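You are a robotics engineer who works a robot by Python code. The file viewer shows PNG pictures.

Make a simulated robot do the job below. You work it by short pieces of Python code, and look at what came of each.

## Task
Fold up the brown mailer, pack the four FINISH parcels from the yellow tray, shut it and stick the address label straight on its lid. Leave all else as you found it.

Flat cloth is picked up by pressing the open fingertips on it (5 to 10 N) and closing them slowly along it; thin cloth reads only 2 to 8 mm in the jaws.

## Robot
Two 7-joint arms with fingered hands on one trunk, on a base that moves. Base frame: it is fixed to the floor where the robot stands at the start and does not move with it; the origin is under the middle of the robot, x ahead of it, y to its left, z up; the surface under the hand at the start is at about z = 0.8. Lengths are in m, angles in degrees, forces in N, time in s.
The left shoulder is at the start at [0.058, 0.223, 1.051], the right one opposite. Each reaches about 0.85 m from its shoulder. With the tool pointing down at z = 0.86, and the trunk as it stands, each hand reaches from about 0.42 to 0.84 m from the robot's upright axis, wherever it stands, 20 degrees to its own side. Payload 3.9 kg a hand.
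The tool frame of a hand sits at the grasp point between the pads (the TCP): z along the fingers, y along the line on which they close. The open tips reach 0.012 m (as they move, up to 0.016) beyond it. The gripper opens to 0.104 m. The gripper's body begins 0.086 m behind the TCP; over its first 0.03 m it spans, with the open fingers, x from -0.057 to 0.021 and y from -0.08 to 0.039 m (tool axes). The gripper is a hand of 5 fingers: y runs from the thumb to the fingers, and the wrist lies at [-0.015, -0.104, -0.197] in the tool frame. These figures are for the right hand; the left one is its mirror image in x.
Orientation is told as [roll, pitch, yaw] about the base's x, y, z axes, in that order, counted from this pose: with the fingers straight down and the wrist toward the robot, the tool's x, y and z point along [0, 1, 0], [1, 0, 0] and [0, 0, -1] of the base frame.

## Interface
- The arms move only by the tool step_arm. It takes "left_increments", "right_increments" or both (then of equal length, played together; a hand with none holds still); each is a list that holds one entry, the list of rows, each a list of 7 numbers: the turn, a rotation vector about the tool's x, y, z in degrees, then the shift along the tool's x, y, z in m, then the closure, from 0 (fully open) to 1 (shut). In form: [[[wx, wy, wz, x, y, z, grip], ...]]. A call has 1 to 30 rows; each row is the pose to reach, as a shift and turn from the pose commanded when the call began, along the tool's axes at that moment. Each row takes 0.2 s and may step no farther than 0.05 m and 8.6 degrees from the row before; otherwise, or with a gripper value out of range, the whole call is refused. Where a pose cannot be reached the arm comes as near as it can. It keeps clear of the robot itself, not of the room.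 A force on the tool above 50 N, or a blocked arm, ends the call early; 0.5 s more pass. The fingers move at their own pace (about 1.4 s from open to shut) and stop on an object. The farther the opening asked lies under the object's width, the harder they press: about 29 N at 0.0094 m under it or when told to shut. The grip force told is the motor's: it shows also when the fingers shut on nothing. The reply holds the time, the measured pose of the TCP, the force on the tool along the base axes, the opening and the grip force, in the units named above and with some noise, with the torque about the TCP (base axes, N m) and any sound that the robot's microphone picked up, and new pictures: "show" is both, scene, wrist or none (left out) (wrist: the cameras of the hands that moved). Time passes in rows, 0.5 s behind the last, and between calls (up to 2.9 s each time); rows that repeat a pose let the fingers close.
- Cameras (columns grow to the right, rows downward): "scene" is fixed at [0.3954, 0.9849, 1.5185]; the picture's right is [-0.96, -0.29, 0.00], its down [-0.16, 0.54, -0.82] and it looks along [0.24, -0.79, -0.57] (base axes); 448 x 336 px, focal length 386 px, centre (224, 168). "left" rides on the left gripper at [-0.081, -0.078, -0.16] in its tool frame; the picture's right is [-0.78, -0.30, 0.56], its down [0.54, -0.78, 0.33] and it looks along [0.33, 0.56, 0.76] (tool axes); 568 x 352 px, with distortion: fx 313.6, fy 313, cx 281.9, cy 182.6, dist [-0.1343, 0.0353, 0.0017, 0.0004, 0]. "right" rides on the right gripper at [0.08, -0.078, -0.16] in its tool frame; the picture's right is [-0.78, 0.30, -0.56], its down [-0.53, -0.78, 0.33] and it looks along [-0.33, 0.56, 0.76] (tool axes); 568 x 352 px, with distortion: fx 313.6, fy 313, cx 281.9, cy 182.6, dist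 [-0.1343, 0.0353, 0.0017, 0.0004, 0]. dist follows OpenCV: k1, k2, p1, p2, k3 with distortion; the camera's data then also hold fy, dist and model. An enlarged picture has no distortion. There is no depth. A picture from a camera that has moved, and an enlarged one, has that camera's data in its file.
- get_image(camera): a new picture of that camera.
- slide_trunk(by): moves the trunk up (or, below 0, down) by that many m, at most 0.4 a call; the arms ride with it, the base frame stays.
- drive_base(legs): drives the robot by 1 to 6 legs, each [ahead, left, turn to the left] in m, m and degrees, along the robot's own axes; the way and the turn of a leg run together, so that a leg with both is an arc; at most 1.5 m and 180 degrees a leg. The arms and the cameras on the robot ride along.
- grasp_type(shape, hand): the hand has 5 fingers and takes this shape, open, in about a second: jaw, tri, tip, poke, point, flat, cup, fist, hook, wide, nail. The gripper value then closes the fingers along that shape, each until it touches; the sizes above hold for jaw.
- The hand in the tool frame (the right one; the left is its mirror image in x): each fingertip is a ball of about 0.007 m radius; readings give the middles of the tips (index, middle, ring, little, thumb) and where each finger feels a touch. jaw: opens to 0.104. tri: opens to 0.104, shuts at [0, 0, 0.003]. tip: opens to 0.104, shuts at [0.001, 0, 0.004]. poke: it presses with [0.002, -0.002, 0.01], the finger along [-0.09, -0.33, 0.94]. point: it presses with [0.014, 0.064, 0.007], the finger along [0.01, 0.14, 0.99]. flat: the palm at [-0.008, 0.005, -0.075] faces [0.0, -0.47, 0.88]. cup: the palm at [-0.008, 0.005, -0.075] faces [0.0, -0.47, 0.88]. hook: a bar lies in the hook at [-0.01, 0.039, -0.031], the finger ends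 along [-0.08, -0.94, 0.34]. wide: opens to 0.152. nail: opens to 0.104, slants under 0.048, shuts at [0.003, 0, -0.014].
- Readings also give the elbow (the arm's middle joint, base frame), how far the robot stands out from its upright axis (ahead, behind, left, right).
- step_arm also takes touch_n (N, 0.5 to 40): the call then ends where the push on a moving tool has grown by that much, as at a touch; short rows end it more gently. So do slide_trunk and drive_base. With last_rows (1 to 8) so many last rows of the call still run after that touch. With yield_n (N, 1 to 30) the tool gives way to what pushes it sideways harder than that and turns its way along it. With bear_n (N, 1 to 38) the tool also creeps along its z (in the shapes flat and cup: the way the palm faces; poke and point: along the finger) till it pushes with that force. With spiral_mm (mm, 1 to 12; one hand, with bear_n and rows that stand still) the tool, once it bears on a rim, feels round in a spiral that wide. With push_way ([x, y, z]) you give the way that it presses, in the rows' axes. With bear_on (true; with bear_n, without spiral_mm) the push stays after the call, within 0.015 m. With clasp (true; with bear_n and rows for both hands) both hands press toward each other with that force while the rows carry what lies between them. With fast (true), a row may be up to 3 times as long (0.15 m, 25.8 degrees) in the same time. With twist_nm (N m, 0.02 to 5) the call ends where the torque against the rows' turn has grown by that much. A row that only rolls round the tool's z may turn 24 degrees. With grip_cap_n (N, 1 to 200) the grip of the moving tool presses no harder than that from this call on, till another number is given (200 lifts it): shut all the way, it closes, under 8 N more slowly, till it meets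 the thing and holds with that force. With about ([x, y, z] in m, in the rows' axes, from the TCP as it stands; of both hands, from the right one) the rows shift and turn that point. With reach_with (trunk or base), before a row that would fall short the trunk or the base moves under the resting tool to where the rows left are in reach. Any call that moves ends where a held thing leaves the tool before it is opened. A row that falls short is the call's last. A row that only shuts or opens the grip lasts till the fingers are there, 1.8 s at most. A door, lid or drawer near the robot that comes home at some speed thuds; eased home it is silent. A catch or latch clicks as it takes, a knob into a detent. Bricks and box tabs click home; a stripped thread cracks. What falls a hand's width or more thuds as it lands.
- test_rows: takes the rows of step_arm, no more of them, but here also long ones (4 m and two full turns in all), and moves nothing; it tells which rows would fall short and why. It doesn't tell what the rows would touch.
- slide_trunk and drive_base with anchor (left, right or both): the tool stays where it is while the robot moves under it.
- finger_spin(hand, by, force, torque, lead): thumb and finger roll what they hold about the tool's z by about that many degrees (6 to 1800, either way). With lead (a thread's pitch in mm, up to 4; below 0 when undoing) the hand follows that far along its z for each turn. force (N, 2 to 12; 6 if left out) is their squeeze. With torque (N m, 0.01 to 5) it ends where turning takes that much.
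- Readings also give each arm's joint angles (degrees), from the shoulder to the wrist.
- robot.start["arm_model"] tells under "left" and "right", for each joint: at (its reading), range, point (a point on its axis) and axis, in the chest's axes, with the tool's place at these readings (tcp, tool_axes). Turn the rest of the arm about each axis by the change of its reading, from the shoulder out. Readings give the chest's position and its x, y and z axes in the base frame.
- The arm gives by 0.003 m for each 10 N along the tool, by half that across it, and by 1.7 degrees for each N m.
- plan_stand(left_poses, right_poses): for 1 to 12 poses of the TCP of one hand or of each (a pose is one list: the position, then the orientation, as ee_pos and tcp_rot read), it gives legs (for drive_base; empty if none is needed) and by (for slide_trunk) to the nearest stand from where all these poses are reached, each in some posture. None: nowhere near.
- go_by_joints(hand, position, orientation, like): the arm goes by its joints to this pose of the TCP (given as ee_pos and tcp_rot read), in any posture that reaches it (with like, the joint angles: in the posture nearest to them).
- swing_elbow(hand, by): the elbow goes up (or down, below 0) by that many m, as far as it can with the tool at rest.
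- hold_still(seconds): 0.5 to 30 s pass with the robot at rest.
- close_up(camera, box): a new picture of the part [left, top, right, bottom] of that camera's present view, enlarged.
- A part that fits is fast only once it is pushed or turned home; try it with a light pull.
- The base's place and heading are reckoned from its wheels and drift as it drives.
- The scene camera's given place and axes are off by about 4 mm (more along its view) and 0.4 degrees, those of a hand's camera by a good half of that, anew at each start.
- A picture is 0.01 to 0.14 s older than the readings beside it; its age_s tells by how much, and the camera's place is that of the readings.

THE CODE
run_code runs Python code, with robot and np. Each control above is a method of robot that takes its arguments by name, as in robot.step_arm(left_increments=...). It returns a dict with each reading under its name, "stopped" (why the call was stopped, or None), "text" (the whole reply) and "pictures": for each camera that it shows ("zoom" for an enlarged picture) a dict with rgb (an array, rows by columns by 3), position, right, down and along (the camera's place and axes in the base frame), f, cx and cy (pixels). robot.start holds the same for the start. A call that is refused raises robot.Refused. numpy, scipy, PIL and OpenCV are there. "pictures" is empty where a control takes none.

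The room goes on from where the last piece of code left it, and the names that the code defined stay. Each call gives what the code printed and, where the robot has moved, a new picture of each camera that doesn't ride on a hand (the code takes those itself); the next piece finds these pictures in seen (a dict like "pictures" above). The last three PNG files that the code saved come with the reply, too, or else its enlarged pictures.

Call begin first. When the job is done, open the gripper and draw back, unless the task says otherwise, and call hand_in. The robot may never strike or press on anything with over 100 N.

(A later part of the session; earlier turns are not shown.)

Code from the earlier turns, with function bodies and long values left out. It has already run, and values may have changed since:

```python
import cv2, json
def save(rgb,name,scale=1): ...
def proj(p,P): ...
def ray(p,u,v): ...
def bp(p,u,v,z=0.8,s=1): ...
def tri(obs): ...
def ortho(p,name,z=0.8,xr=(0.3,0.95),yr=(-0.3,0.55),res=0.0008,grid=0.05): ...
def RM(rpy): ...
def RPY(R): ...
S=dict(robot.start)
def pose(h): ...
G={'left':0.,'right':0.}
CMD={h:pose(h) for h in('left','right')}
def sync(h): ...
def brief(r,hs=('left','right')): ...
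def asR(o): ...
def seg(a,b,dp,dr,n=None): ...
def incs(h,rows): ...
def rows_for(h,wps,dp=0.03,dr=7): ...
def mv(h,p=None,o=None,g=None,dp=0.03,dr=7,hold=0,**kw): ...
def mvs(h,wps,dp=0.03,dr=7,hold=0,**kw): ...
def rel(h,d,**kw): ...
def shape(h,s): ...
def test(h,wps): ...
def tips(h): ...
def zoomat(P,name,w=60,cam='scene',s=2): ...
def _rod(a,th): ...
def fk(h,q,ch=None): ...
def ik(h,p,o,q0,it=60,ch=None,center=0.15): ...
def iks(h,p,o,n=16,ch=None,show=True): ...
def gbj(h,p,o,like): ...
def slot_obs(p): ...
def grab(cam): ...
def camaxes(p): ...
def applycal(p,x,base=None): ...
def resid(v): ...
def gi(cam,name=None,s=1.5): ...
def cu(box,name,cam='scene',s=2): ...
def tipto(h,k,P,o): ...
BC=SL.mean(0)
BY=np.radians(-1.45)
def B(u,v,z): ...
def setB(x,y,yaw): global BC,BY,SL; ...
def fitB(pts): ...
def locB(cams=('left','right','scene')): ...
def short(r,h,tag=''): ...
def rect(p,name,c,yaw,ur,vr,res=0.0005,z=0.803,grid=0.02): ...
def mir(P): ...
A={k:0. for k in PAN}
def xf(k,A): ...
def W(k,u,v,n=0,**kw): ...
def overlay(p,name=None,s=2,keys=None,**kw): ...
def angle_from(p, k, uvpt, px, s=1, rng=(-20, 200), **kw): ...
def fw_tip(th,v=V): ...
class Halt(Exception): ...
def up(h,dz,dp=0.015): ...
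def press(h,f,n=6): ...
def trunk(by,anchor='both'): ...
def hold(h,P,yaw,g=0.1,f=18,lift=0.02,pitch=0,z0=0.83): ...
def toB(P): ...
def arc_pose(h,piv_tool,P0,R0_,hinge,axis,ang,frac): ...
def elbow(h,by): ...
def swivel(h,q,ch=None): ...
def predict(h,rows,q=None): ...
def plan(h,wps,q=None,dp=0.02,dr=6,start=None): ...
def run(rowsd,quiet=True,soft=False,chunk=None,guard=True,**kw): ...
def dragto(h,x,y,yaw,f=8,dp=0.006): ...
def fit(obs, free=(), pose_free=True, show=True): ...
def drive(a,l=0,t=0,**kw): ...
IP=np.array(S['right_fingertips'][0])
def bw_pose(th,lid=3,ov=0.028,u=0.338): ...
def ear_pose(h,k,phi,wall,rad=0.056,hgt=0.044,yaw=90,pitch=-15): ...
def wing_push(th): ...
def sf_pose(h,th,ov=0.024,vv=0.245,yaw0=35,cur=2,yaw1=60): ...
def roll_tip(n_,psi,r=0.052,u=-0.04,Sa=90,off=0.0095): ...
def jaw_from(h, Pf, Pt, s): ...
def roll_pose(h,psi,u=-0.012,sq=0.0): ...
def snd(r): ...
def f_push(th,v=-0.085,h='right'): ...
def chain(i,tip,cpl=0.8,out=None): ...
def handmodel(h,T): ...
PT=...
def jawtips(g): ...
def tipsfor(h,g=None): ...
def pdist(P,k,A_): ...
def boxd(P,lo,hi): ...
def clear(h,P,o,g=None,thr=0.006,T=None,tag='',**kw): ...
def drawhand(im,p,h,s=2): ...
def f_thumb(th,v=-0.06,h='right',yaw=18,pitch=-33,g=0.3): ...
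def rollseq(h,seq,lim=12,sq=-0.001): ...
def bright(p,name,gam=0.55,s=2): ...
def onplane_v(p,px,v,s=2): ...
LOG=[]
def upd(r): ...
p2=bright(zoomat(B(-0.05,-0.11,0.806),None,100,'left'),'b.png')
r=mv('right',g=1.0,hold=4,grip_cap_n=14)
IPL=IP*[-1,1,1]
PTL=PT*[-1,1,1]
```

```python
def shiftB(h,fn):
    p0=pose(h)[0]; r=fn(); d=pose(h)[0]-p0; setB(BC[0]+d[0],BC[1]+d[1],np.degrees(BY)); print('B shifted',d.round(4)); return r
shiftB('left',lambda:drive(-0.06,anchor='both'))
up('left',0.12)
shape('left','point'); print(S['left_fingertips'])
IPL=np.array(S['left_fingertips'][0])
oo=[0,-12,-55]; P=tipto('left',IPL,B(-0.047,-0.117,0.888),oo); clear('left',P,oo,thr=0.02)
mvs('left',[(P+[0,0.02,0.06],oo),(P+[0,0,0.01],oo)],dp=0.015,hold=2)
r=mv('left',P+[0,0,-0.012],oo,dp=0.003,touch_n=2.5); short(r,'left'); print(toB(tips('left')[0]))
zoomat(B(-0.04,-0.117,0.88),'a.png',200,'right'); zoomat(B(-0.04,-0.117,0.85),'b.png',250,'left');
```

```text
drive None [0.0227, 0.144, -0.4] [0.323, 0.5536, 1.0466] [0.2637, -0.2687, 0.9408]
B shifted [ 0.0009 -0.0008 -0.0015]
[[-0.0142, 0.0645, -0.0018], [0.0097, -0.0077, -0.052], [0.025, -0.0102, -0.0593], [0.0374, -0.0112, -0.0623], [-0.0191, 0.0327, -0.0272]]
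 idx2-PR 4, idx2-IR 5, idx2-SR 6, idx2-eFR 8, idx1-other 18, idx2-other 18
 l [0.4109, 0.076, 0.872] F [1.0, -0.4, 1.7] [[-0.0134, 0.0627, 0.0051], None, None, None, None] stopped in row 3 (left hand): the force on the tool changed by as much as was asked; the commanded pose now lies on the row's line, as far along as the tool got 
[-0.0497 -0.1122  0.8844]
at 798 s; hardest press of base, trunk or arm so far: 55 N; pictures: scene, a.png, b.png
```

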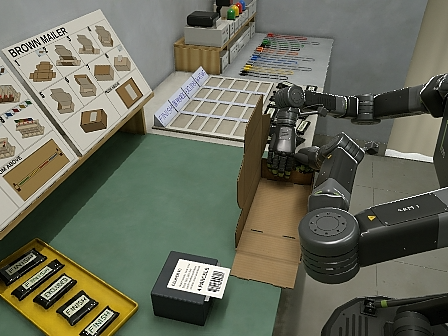

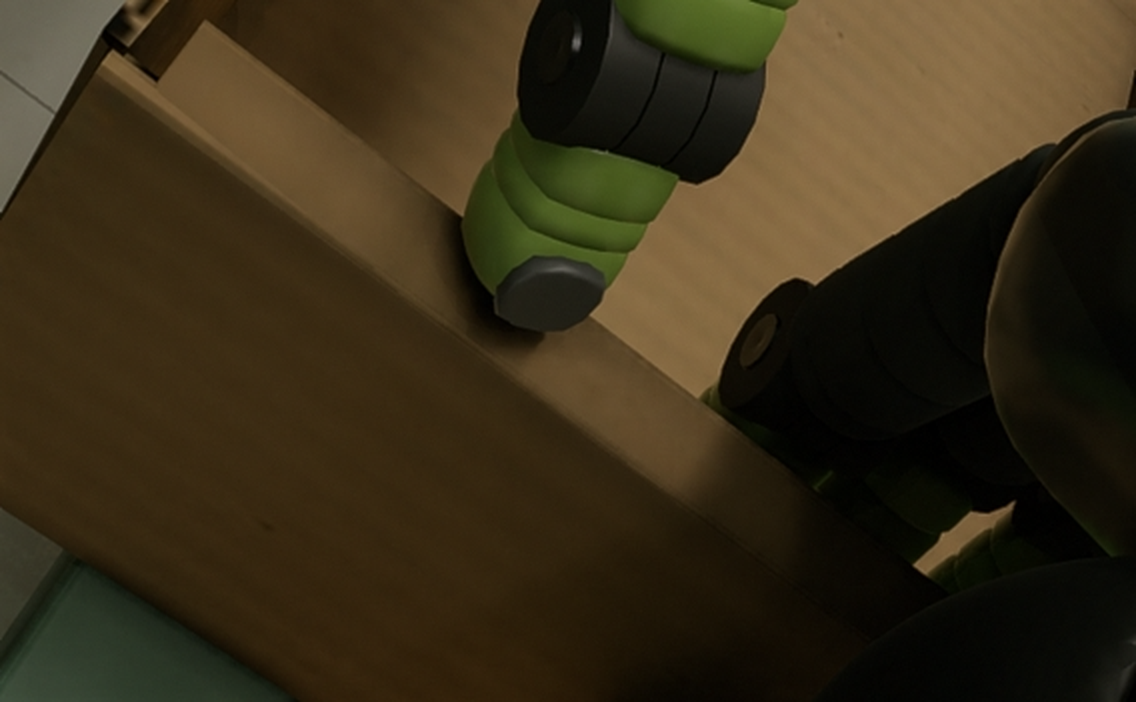

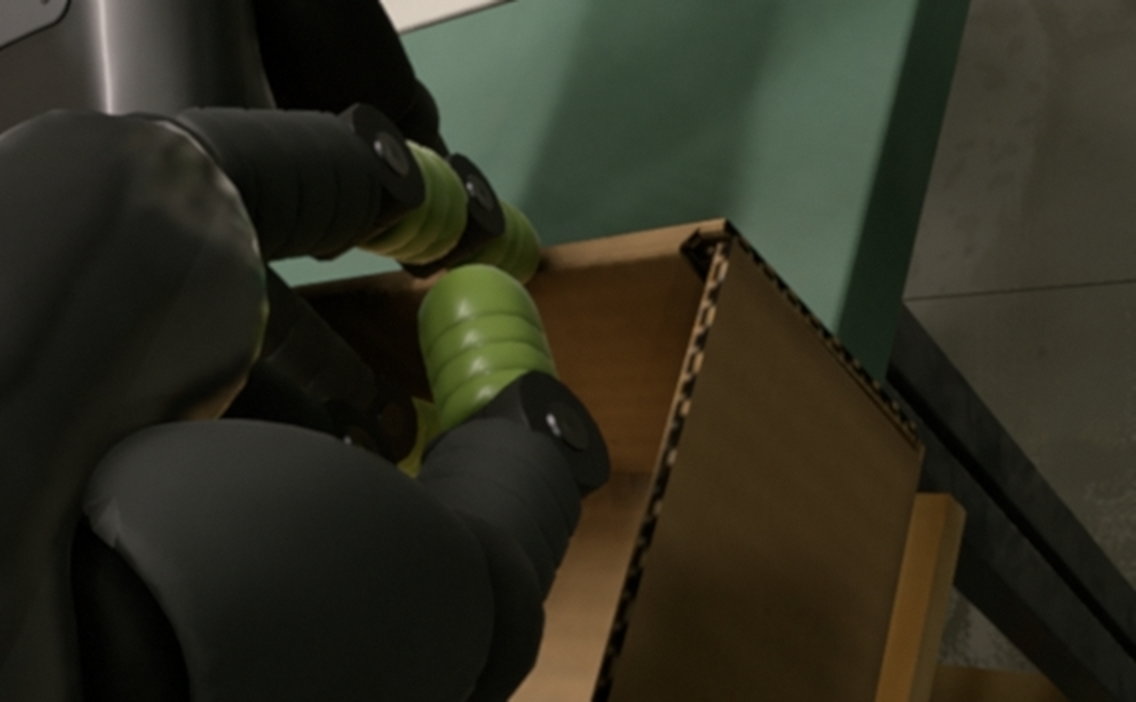

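```python
_run2=run
def run(rowsd,**kw):
    for h in rowsd:
        p,R=pose(h)
        if not S.get(h+'_touching') and np.linalg.norm(S[h+'_wrist_force'])<1.6 and (np.linalg.norm(p-CMD[h][0])>0.0015 or np.degrees(np.linalg.norm(cv2.Rodrigues(R@CMD[h][1].T)[0]))>0.8): CMD[h]=(p,R)
    return _run2(rowsd,**kw)
_upd=upd
def upd(r):
    _upd(r)
    for h in('left','right'): S[h+'_touching']=bool(r.get(h+'_touch'))
    return r
rel('left',[0,0,0.004],dp=0.002); rel('left',B(0,-0.0045,0)-B(0,0,0),dp=0.002,hold=2)
r=rel('left',[0,0,-0.01],dp=0.002,touch_n=2.5); print(toB(tips('left')[0]))
for i in range(8):
    r=rel('left',[0,0,-0.0015],hold=3); short(r,'left',i); print('    tip',toB(tips('left')[0]),'R',r['right_mean force'],S['right_opening'],S['right_grasp_force'])
    if r['left_mean force'][2]>18 or any('click' in l for t,l in LOG): break
bright(zoomat(B(-0.05,-0.115,0.835),None,50),'a.png'); bright(zoomat(B(-0.05,-0.115,0.835),None,200,'left'),'b.png');
```

```text
[-0.0496 -0.1174  0.8846]
0 l [0.4109, 0.0709, 0.8701] F [0.15, -1.09, 2.8] [[-0.0132, 0.0601, 0.0042], None, None, None, None]  
    tip [-0.0503 -0.1172  0.8819] R [0.06, 0.53, 2.09] 0.0098 14.1
1 l [0.411, 0.0707, 0.8686] F [-0.02, -0.74, 3.92] [[-0.0117, 0.0596, 0.0043], None, None, None, None]  
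    tip [-0.0506 -0.1175  0.8806] R [0.05, 0.53, 1.87] 0.0098 14.4
2 l [0.4113, 0.0702, 0.8682] F [0.16, -1.98, 4.63] [[-0.0125, 0.0596, 0.0028], None, None, None, None]  
    tip [-0.0504 -0.118   0.8803] R [0.3, 0.78, 1.9] 0.0098 13.9
3 l [0.4115, 0.0703, 0.8676] F [0.65, -1.58, 6.95] [[-0.0133, 0.0611, 0.0026], None, None, None, None]  
    tip [-0.05   -0.1178  0.8802] R [0.37, 0.74, 2.31] 0.0098 13.7
4 l [0.4118, 0.0712, 0.8682] F [0.35, -1.57, 8.05] [[-0.0121, 0.0607, 0.0027], None, None, None, None]  
    tip [-0.0493 -0.1159  0.8828] R [0.22, 0.26, 2.12] 0.0098 14.4
5 l [0.4122, 0.0711, 0.8682] F [-0.24, -0.91, 9.87] [[-0.0132, 0.0603, 0.0029], None, None, None, None]  
    tip [-0.0491 -0.1172  0.8818] R [0.98, 0.5, 1.79] 0.0098 13.6
6 l [0.4104, 0.07, 0.8663] F [-0.43, -2.11, 10.63] [[-0.0128, 0.0614, 0.0017], None, None, None, None]  
    tip [-0.0504 -0.1185  0.8812] R [0.9, 0.68, 1.71] 0.0098 13.5
7 l [0.4105, 0.0697, 0.8666] F [-0.26, -2.25, 11.94] [[-0.0134, 0.0609, 0.003], None, None, None, None]  
    tip [-0.0504 -0.1187  0.8807] R [1.21, 1.0, 1.79] 0.0098 14.1
at 810 s; hardest press of base, trunk or arm so far: 55 N; pictures: scene, a.png, b.png
```

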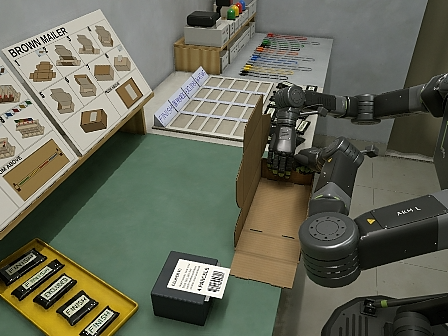

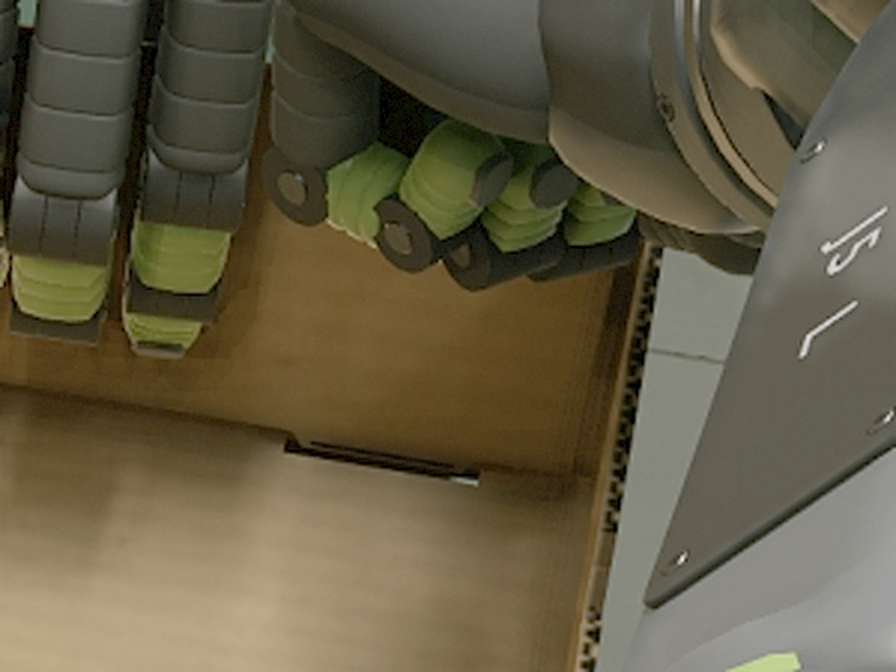

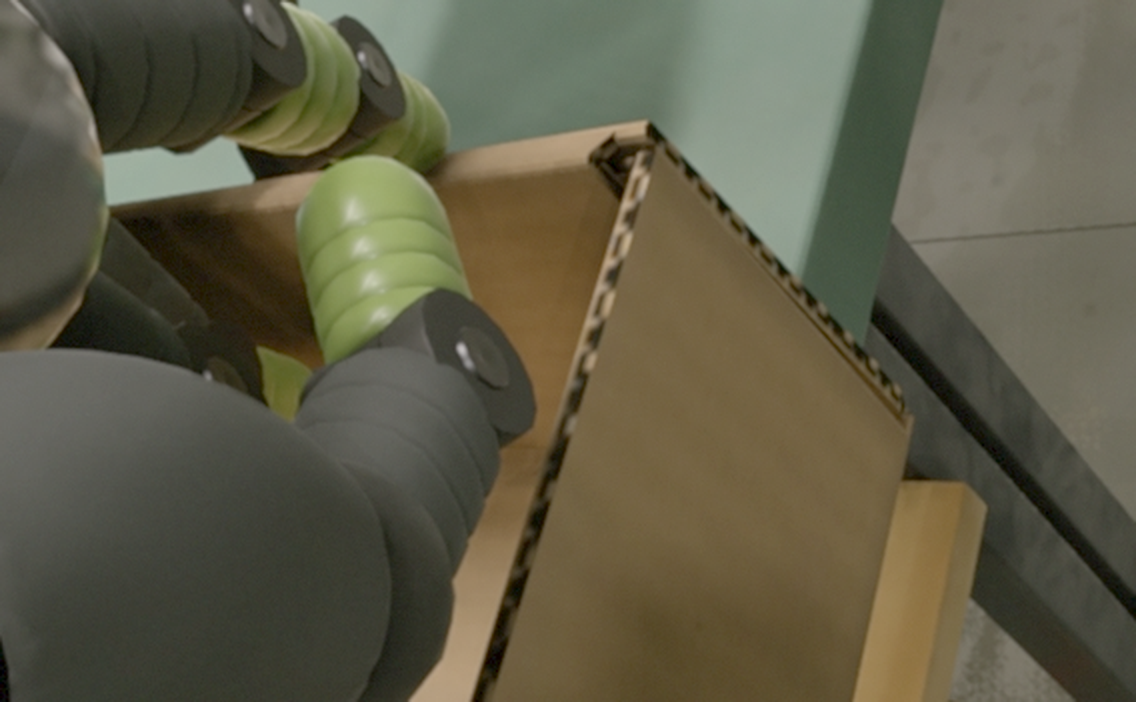

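```python
print(LOG)
rel('left',[0,0,0.02],dp=0.004)
for g in (0.86,0.78,0.70):
    r=mv('right',g=g,hold=3,soft=True); short(r,'right',g); print('   op',S['right_opening'],S['right_grasp_force'])
bright(zoomat(B(-0.02,-0.115,0.835),None,70),'a.png');
```

```text
[]
0.86 r [0.4834, 0.0093, 0.8334] F [-0.02, 0.48, 0.37] [[0.0071, 0.0109, 0.0025], None, [-0.0258, 0.0069, -0.0007], None, [-0.0001, -0.0004, 0.0024]]  
   op 0.0156 0.0
0.78 r [0.4832, 0.0096, 0.8337] F [0.13, 0.42, 0.2] [[0.007, 0.0144, 0.0061], None, None, None, [-0.0007, -0.0117, 0.0032]]  
   op 0.026 7.8
0.7 r [0.4832, 0.0097, 0.8338] F [0.09, 0.3, 0.18] [[0.0071, 0.0165, 0.0055], None, None, None, None]  
   op 0.0306 0.0
at 817 s; hardest press of base, trunk or arm so far: 55 N; pictures: scene, a.png
```

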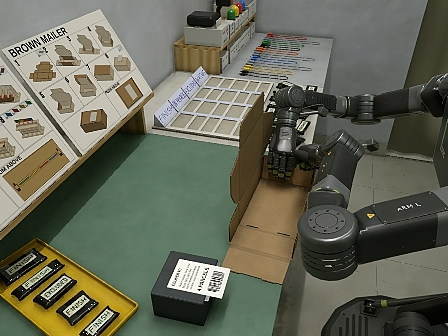

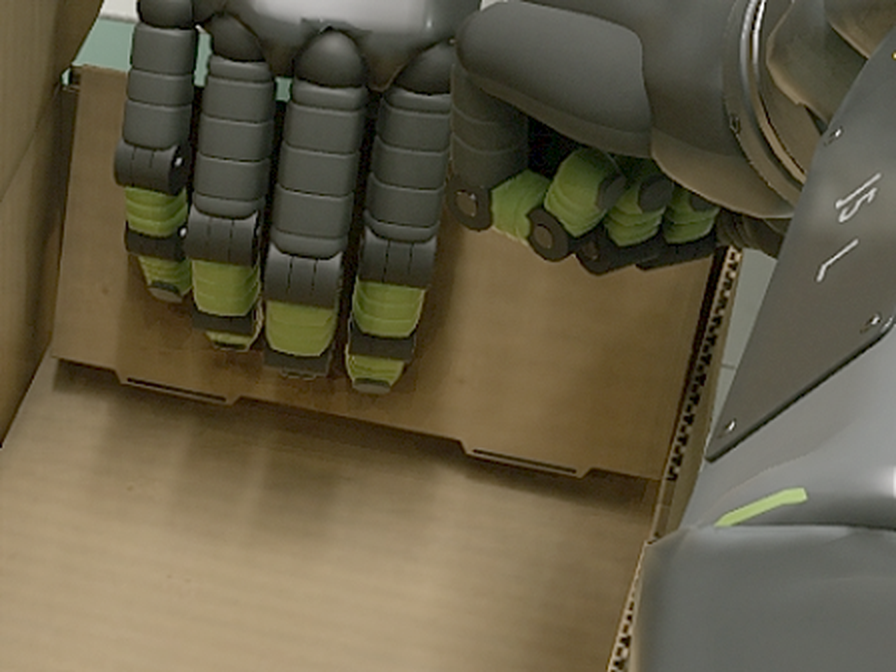

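```python
r=mv('right',g=1.0,hold=4,grip_cap_n=14); short(r,'right'); print(S['right_opening'])
rel('left',[0,0.02,0.03]); mv('left',[0.47,0.16,0.95],[0,0,-75],hold=2)
pL=gi('left'); pR=gi('right'); overlay(pL,'a.png'); overlay(pR,'b.png'); bright(zoomat(B(0.0,-0.115,0.82),None,200,'left'),'c.png');
```

```text
r [0.4833, 0.0096, 0.8335] F [-0.08, 0.17, 0.03] [[0.0066, 0.0089, 0.0031], [-0.0103, 0.0079, 0.0015], None, None, [0.0001, -0.0009, 0.0012]]  
0.0148
at 821 s; hardest press of base, trunk or arm so far: 55 N; pictures: scene, a.png, b.png, c.png
```

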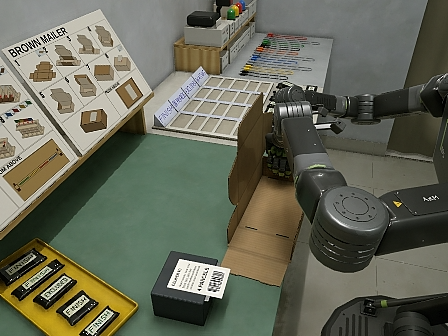

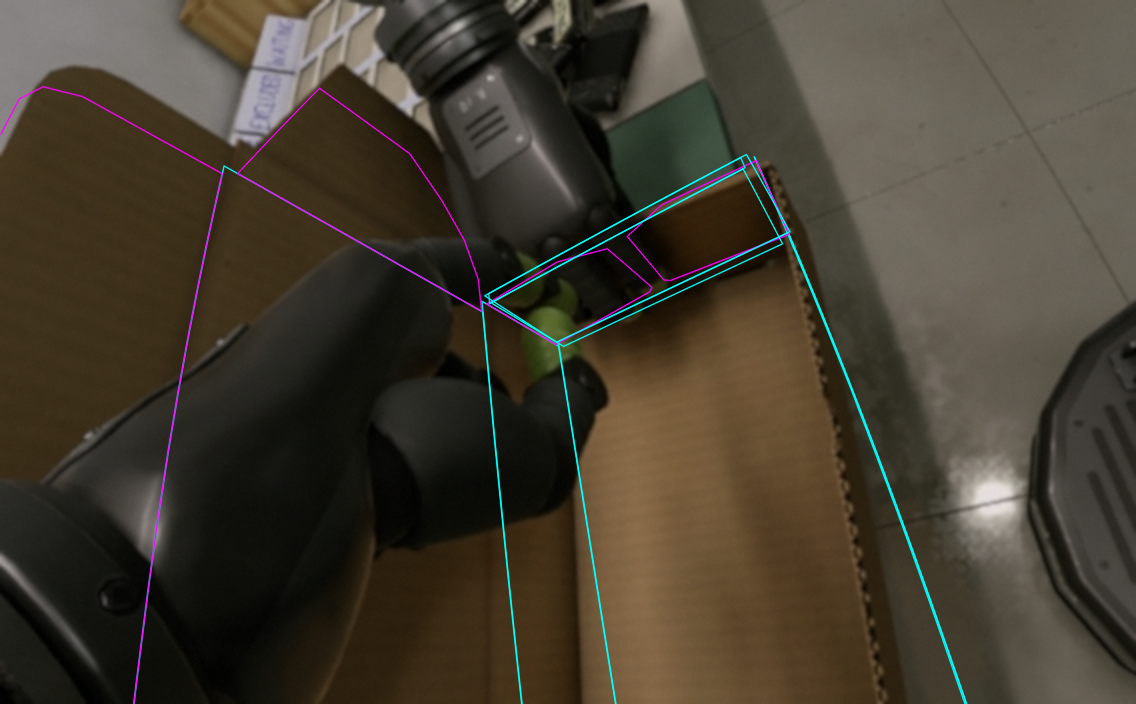

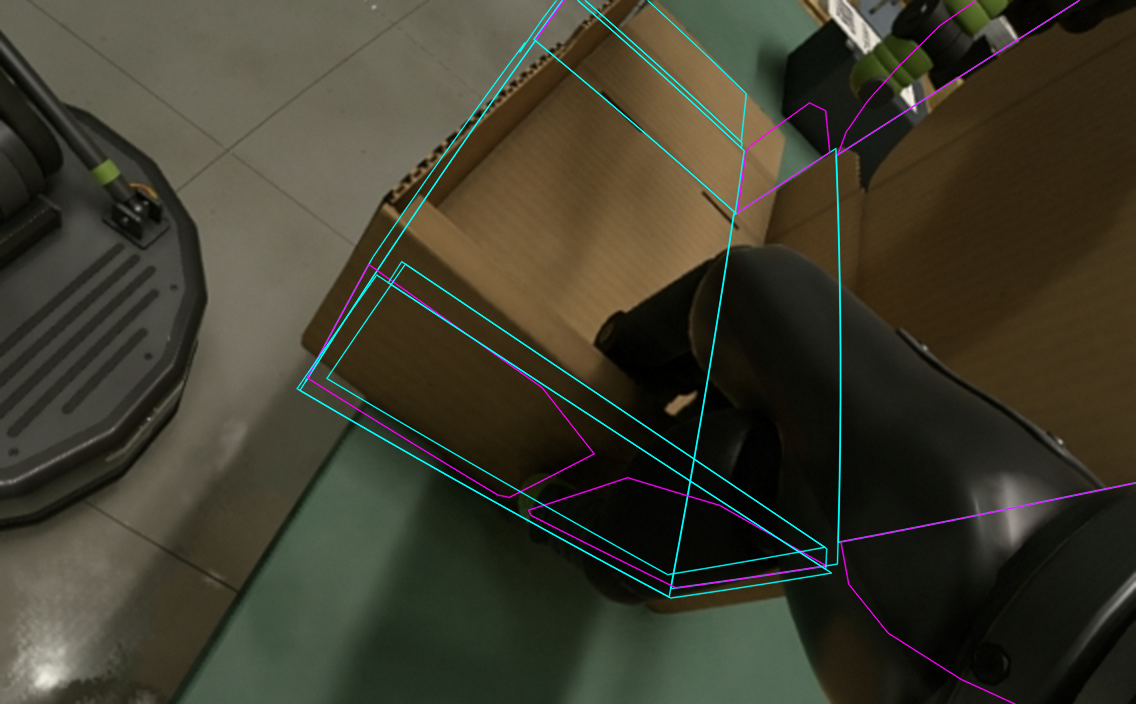

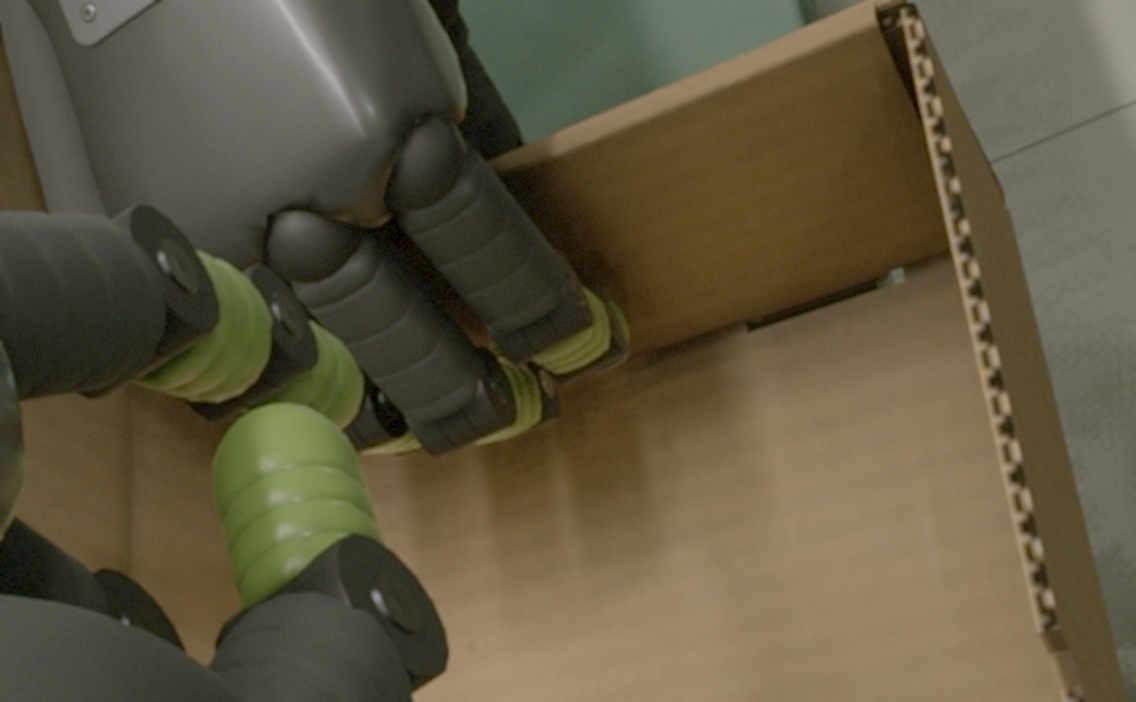

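```python
print(A, BC, BY)
pL=gi('left','L.png'); pR=gi('right','R.png'); pS=gi('scene','S.png')
```

```text
{'base': 0.0, 'F': 87, 'K': 88, 'lid': 0, 'T': 0, 'eKL': 0.0, 'eFL': 0.0, 'wL': 0.0, 'SL': 0.0, 'PL': 0.0, 'IL': 0.0, 'eKR': 87, 'eFR': 87, 'wR': 15, 'SR': 90, 'PR': 90, 'IR': 90} [0.4764 0.1327 0.803 ] 0.06981317007977318
at 821 s; hardest press of base, trunk or arm so far: 55 N; pictures: L.png, R.png, S.png
```

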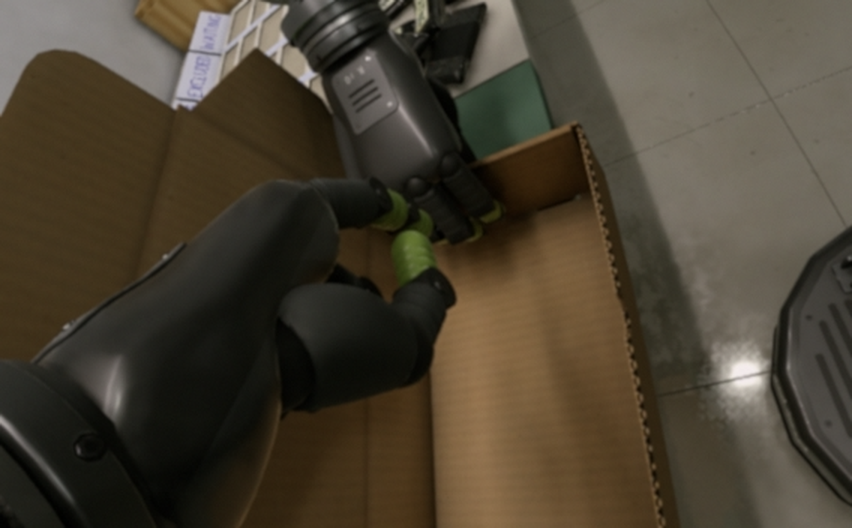

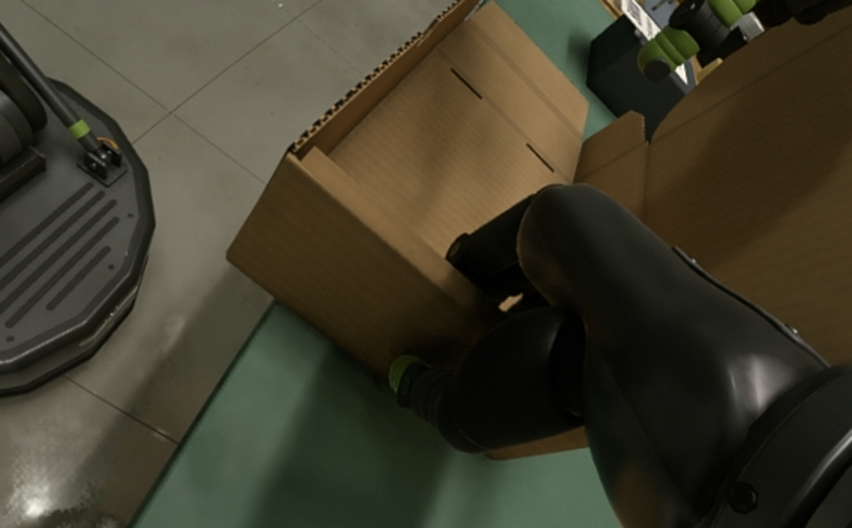

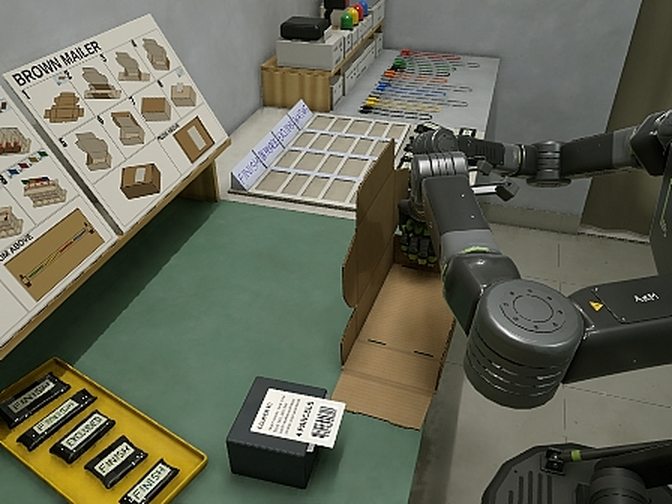

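```python
pL=gi('left','L.png',2); pR=gi('right','R.png',2)
```

```text
at 821 s; hardest press of base, trunk or arm so far: 55 N; pictures: L.png, R.png
```

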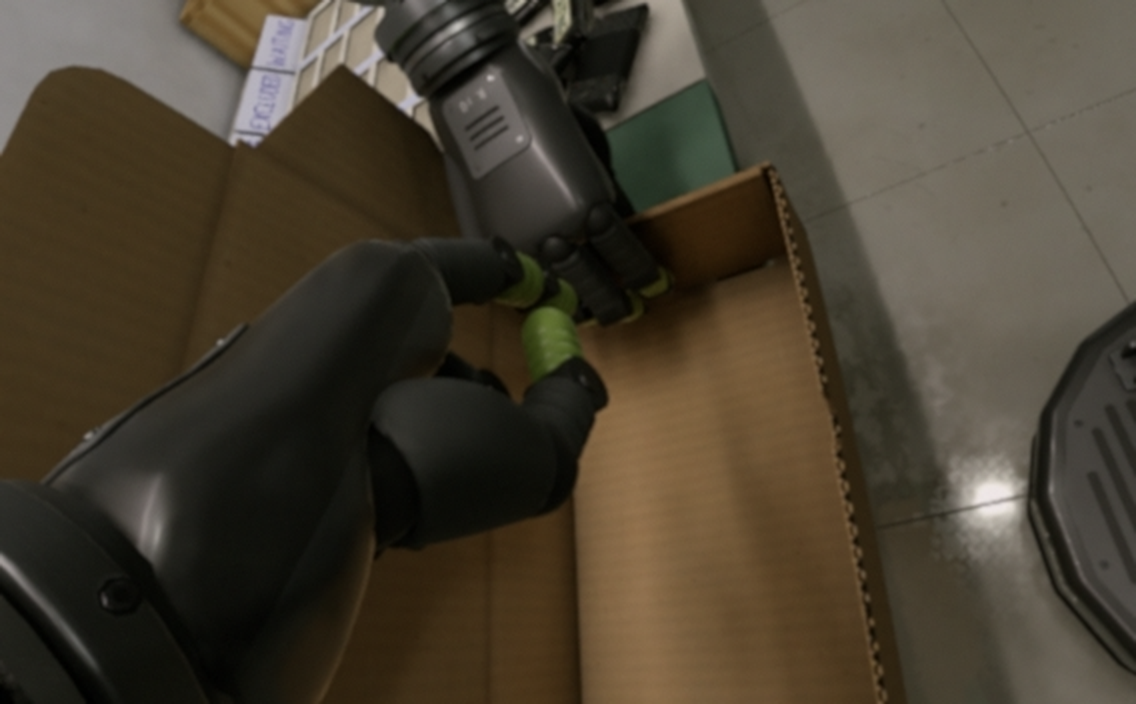

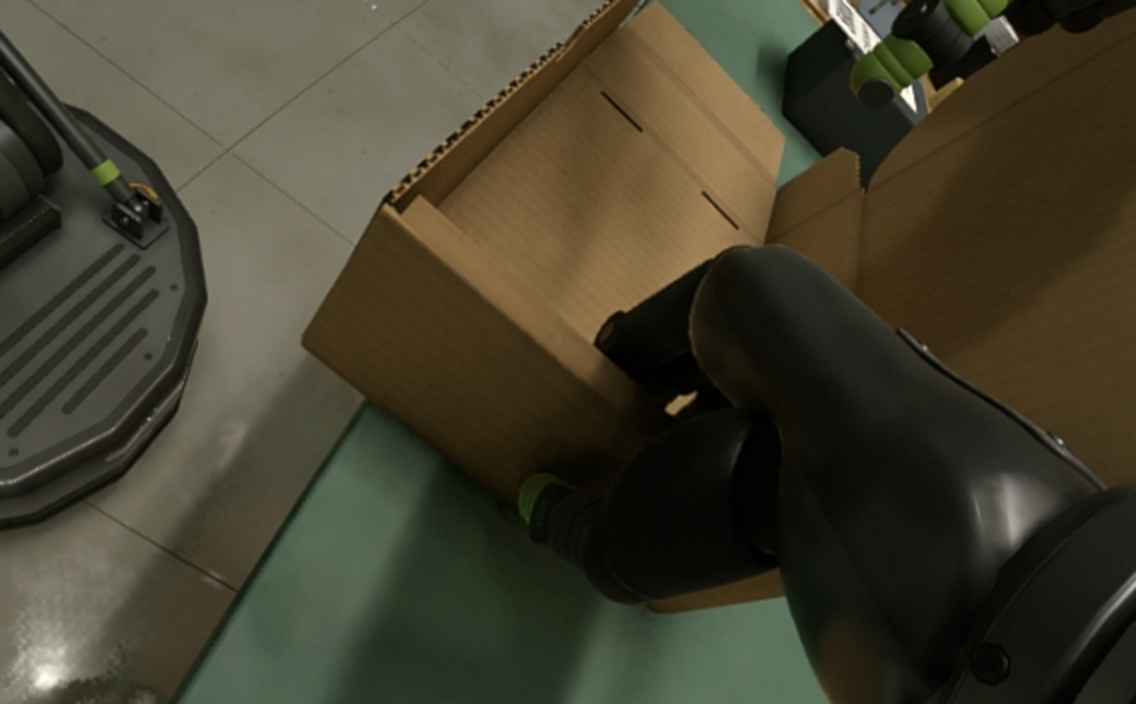

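```python
obs=[(pR,2,'base',(-0.042,0.1166),(622,111)),(pR,2,'base',(0.042,0.1166),(720,210)),(pR,2,'base',(-0.081,-0.126,-0.003),(303,345)),(pR,2,'base',(0.081,-0.126,-0.003),(650,611)),
(pR,2,'F',(-0.152,-0.12,-0.002),(385,200)),(pR,2,'lid',(0.153,0.1125),(866,188)),(pL,2,'F',(-0.152,-0.12),(770,165)),(pR,2,'IL',(0.074,0.274),(785,135)),(pR,2,'IL',(-0.074,0.274),(657,2))]
fit(obs,free=('F','K'))
overlay(pR,'oR.png'); overlay(pL,'oL.png')
print(pose('right')[0],toB(pose('right')[0]),S['right_opening'],[toB(t) for t in tips('right')])
```

```text
fit B [0.4872 0.1374] -3.67 {'F': np.float64(87.3), 'K': np.float64(89.4)} res mm [0.7 0.2 2.1 1.1 0.9 2.7 5.7 2.1 3. ]
[0.4831 0.0098 0.8335] [ 0.0041 -0.1276  0.8335] 0.011 [array([-0.0027, -0.1157,  0.8311]), array([ 0.0137, -0.1152,  0.831 ]), array([ 0.0297, -0.1148,  0.8344]), array([ 0.0452, -0.1125,  0.8465]), array([ 0.0053, -0.1342,  0.8319])]
at 821 s; hardest press of base, trunk or arm so far: 55 N; pictures: oR.png, oL.png
```

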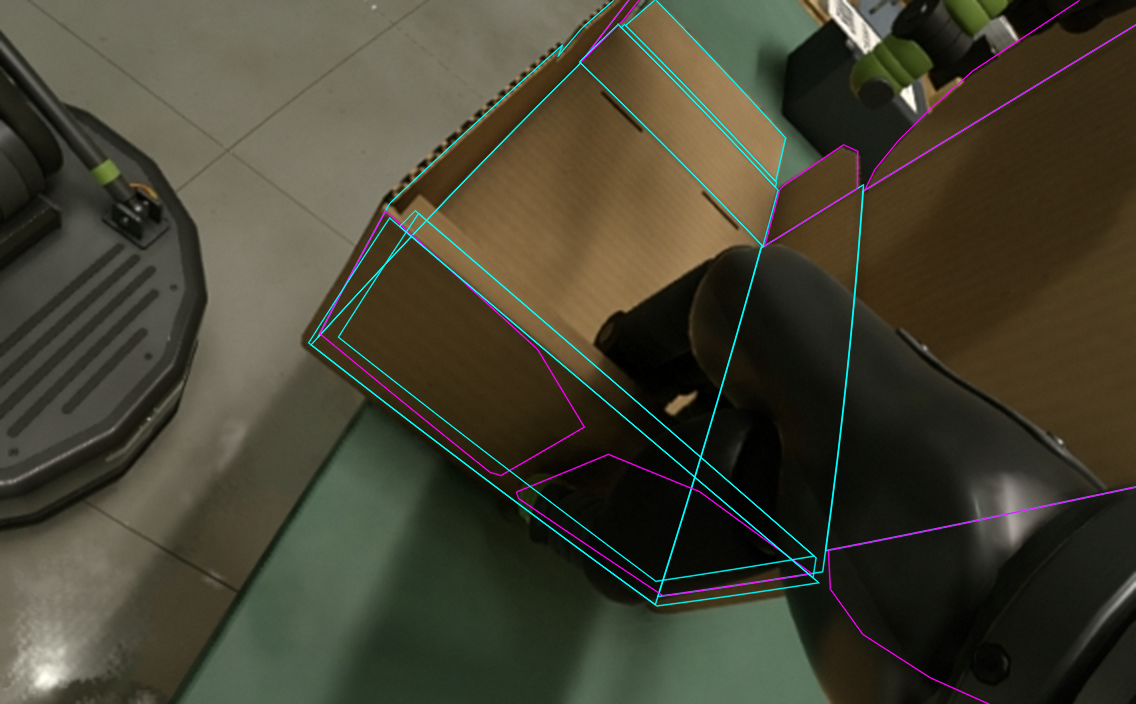

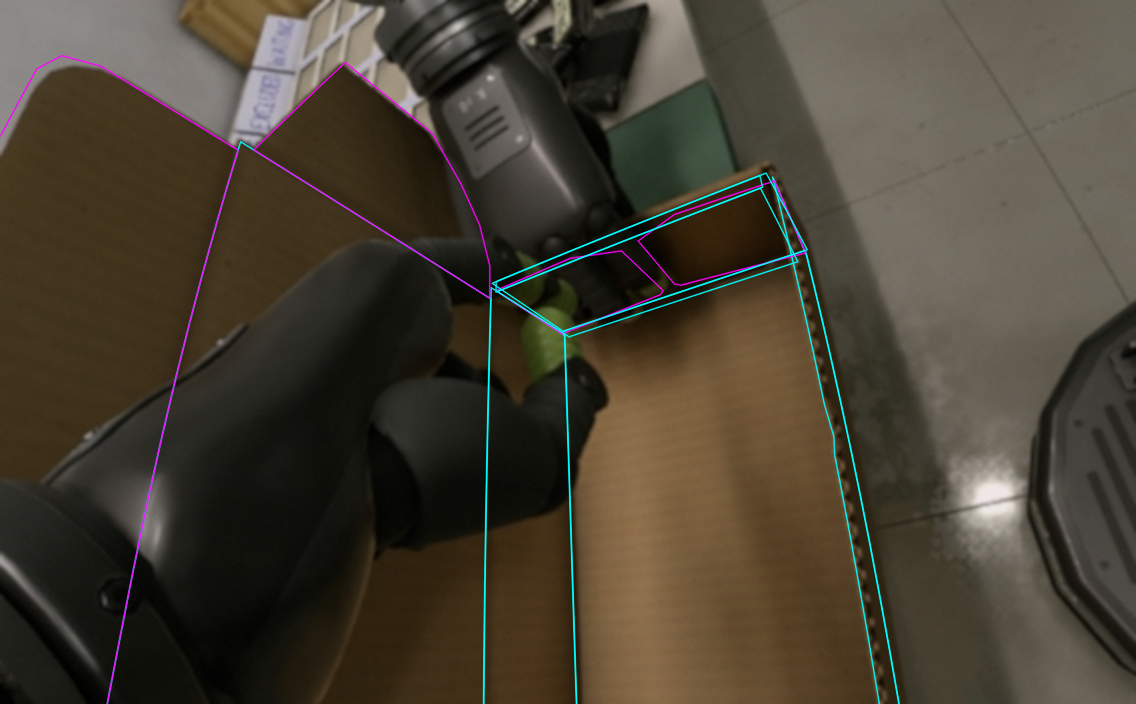

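```python
z1=cu([320,100,420,162],'z1.png','left',2)
overlay(z1,'z1o.png',s=2)
z2=cu([170,80,290,154],'z2.png','right',2)
print(S['right_fingertips'],S['right_opening'],S['right_grasp_force'],S.get('right_touch'))
```

```text
[[0.0052, 0.0125, 0.003], [-0.0111, 0.0109, 0.003], [-0.0271, 0.0094, -0.0005], [-0.0427, 0.0103, -0.0127], [-0.0004, -0.0068, 0.0013]] 0.011 13.7 [[0.0057, 0.0081, 0.0028], [-0.0106, 0.005, 0.0034], [-0.0272, 0.004, -0.0012], None, [0.0, -0.0019, 0.0014]]
at 821 s; hardest press of base, trunk or arm so far: 55 N; pictures: z1.png, z1o.png, z2.png
```

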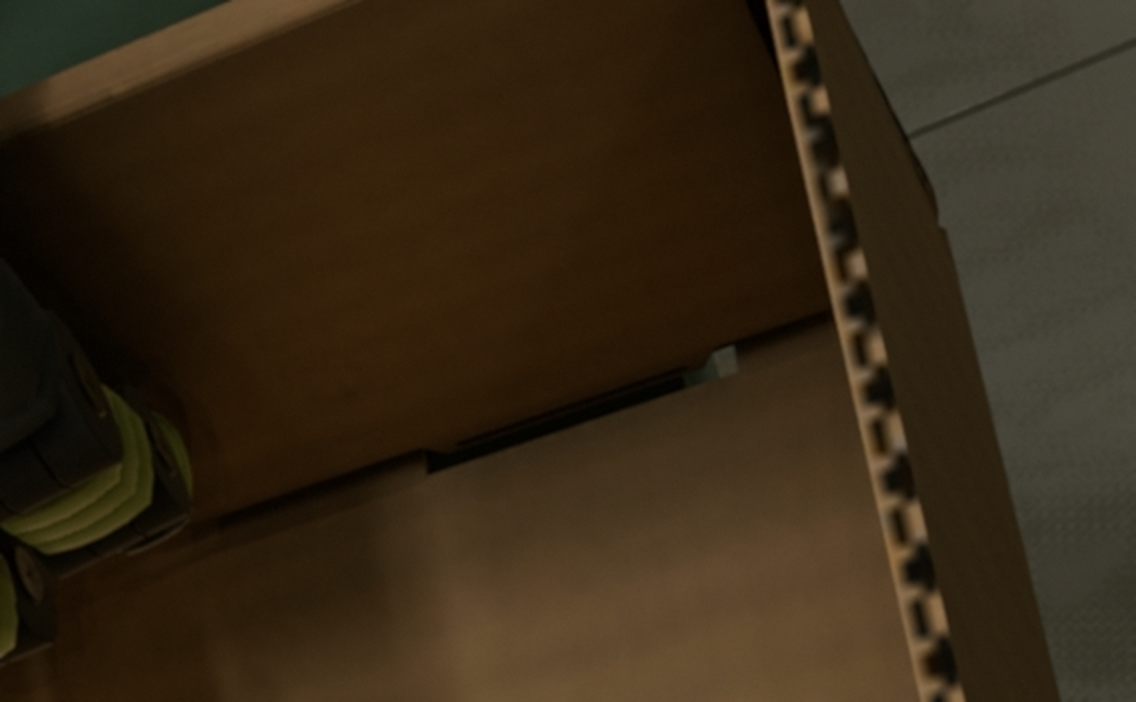

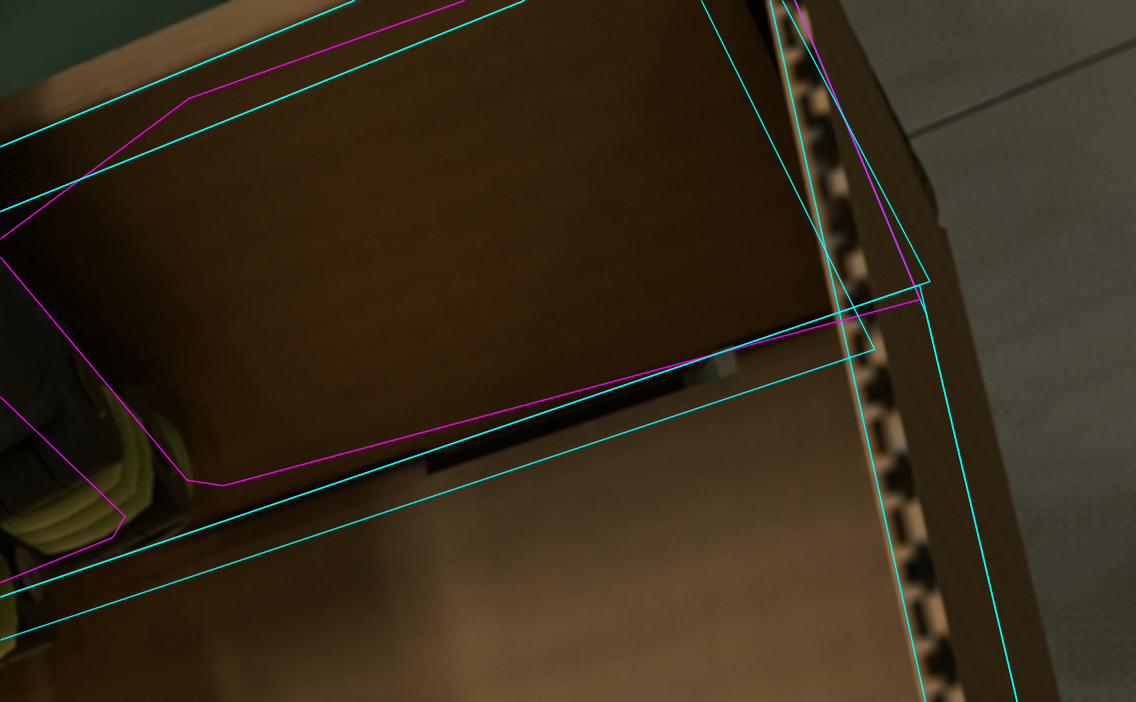

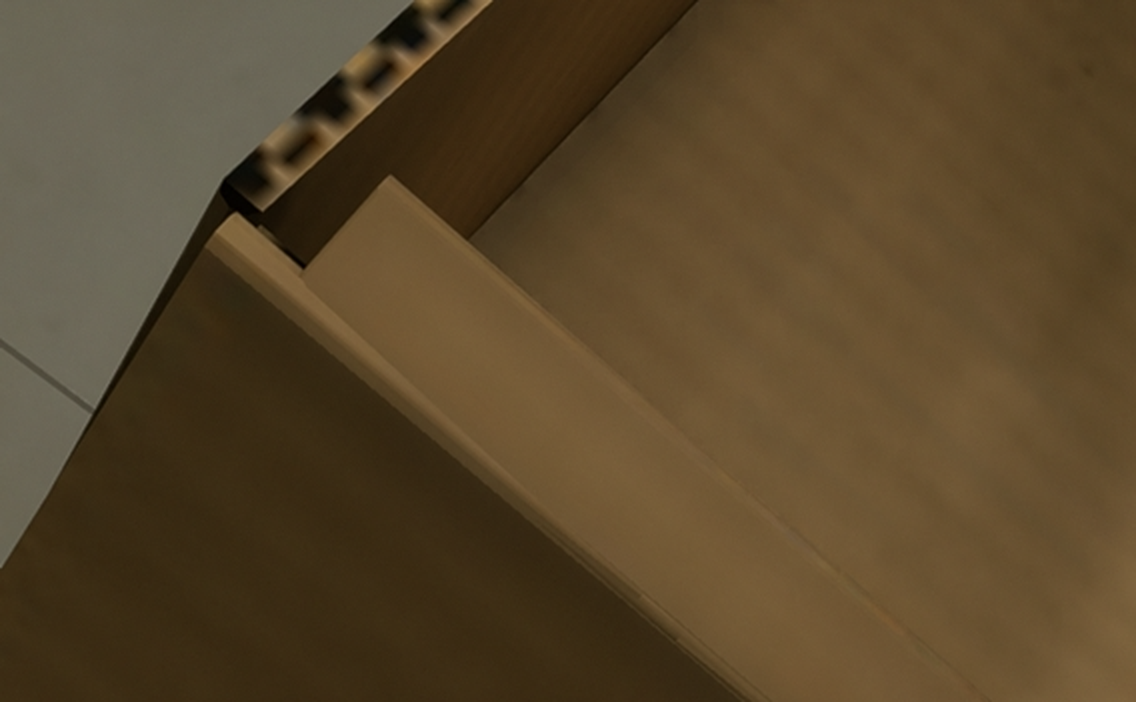

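```python
for u_,oo in [(-0.04,[0,0,-75]),(-0.04,[0,0,-60]),(-0.04,[0,10,-60]),(-0.035,[0,10,-60]),(-0.04,[0,10,-45]),(-0.04,[0,15,-75])]:
    P=tipto('left',IPL,B(u_,-0.118,0.884),oo)
    clear('left',P,oo,T=S['left_fingertips'],tag=str((u_,oo)),thr=0.012)
    plan('left',[(P+[0,0,0.03],oo),(P,oo)])
print(S['left_fingertips'],G, S['left_joint angles'])
```

```text
(-0.04, [0, 0, -75]) idx2-PR -2, idx2-IR -0, idx2-SR 2, idx2-eFR 3, idx1-other 12
plan left err 0.0000 margin 35 at 4/7 [92, 27, -86, 109, 82, -56, 9] elbow zmin 1.072 wrist zmin 1.079 end q [87, 26, -87, 109, 78, -55, 9] elbow [0.36 0.49 1.07]
(-0.04, [0, 0, -60]) idx2-PR -2, idx2-IR -0, idx2-SR 2, idx2-eFR 3
plan left err 0.0000 margin 27 at 4/7 [94, 26, -89, 117, 68, -60, 37] elbow zmin 1.080 wrist zmin 1.079 end q [89, 26, -90, 116, 63, -59, 37] elbow [0.37 0.49 1.08]
(-0.04, [0, 10, -60]) idx2-PR -1, idx2-IR 0, idx2-SR 2, idx2-eFR 4, idx1-other 10
plan left err 0.0000 margin 34 at 2/7 [99, 27, -89, 110, 84, -62, 19] elbow zmin 1.112 wrist zmin 1.106 end q [95, 20, -91, 109, 75, -66, 33] elbow [0.38 0.45 1.11]
(-0.035, [0, 10, -60]) idx2-PR -1, idx2-IR 0, idx2-SR 2, idx2-eFR 4, idx1-other 5, idx2-other 8, idx0-other 8
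plan left err 0.0000 margin 35 at 2/7 [99, 27, -89, 109, 85, -62, 19] elbow zmin 1.111 wrist zmin 1.106 end q [95, 20, -91, 108, 75, -66, 32] elbow [0.38 0.45 1.11]
(-0.04, [0, 10, -45]) idx2-PR -1, idx2-IR 0, idx2-SR 2, idx2-eFR 4, idx1-other 11
plan left err 0.0000 margin 30 at 4/8 [100, 21, -90, 114, 74, -69, 47] elbow zmin 1.121 wrist zmin 1.106 end q [97, 17, -93, 114, 68, -71, 56] elbow [0.38 0.44 1.12]
(-0.04, [0, 15, -75]) idx2-PR -1, idx2-IR 0, idx2-SR 2, idx2-eFR 4, idx1-other 8, idx0-other 10
plan left err 0.0000 margin 38 at 0/7 [98, 33, -87, 106, 95, -60, -2] elbow zmin 1.114 wrist zmin 1.116 end q [95, 17, -89, 100, 87, -69, 9] elbow [0.38 0.44 1.11]
[[-0.0141, 0.0625, 0.0002], [0.0102, -0.0068, -0.057], [0.0252, -0.0091, -0.0632], [0.0373, -0.0099, -0.0666], [-0.0181, 0.0308, -0.0271]] {'left': 0.0, 'right': 1.0} [98.1, 36.5, -87.0, 106.7, 96.8, -56.9, -5.1]
at 821 s; hardest press of base, trunk or arm so far: 55 N; pictures: none, as the robot has not moved
```

```python
oo=[0,5,-65]
P=tipto('left',0,B(-0.04,-0.1215,0.884),oo)
mv('left',P+[0,0,0.035],oo)
P=tipto('left',0,B(-0.04,-0.1215,0.884),oo)
mv('left',P+[0,0,0.014],oo,dp=0.01)
print(toB(tips('left')[0]))
pL=gi('left','L.png',2); pR=gi('right','R.png',2)
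```

```text
[-0.0397 -0.1203  0.8982]
at 823 s; hardest press of base, trunk or arm so far: 55 N; pictures: scene, L.png, R.png
```

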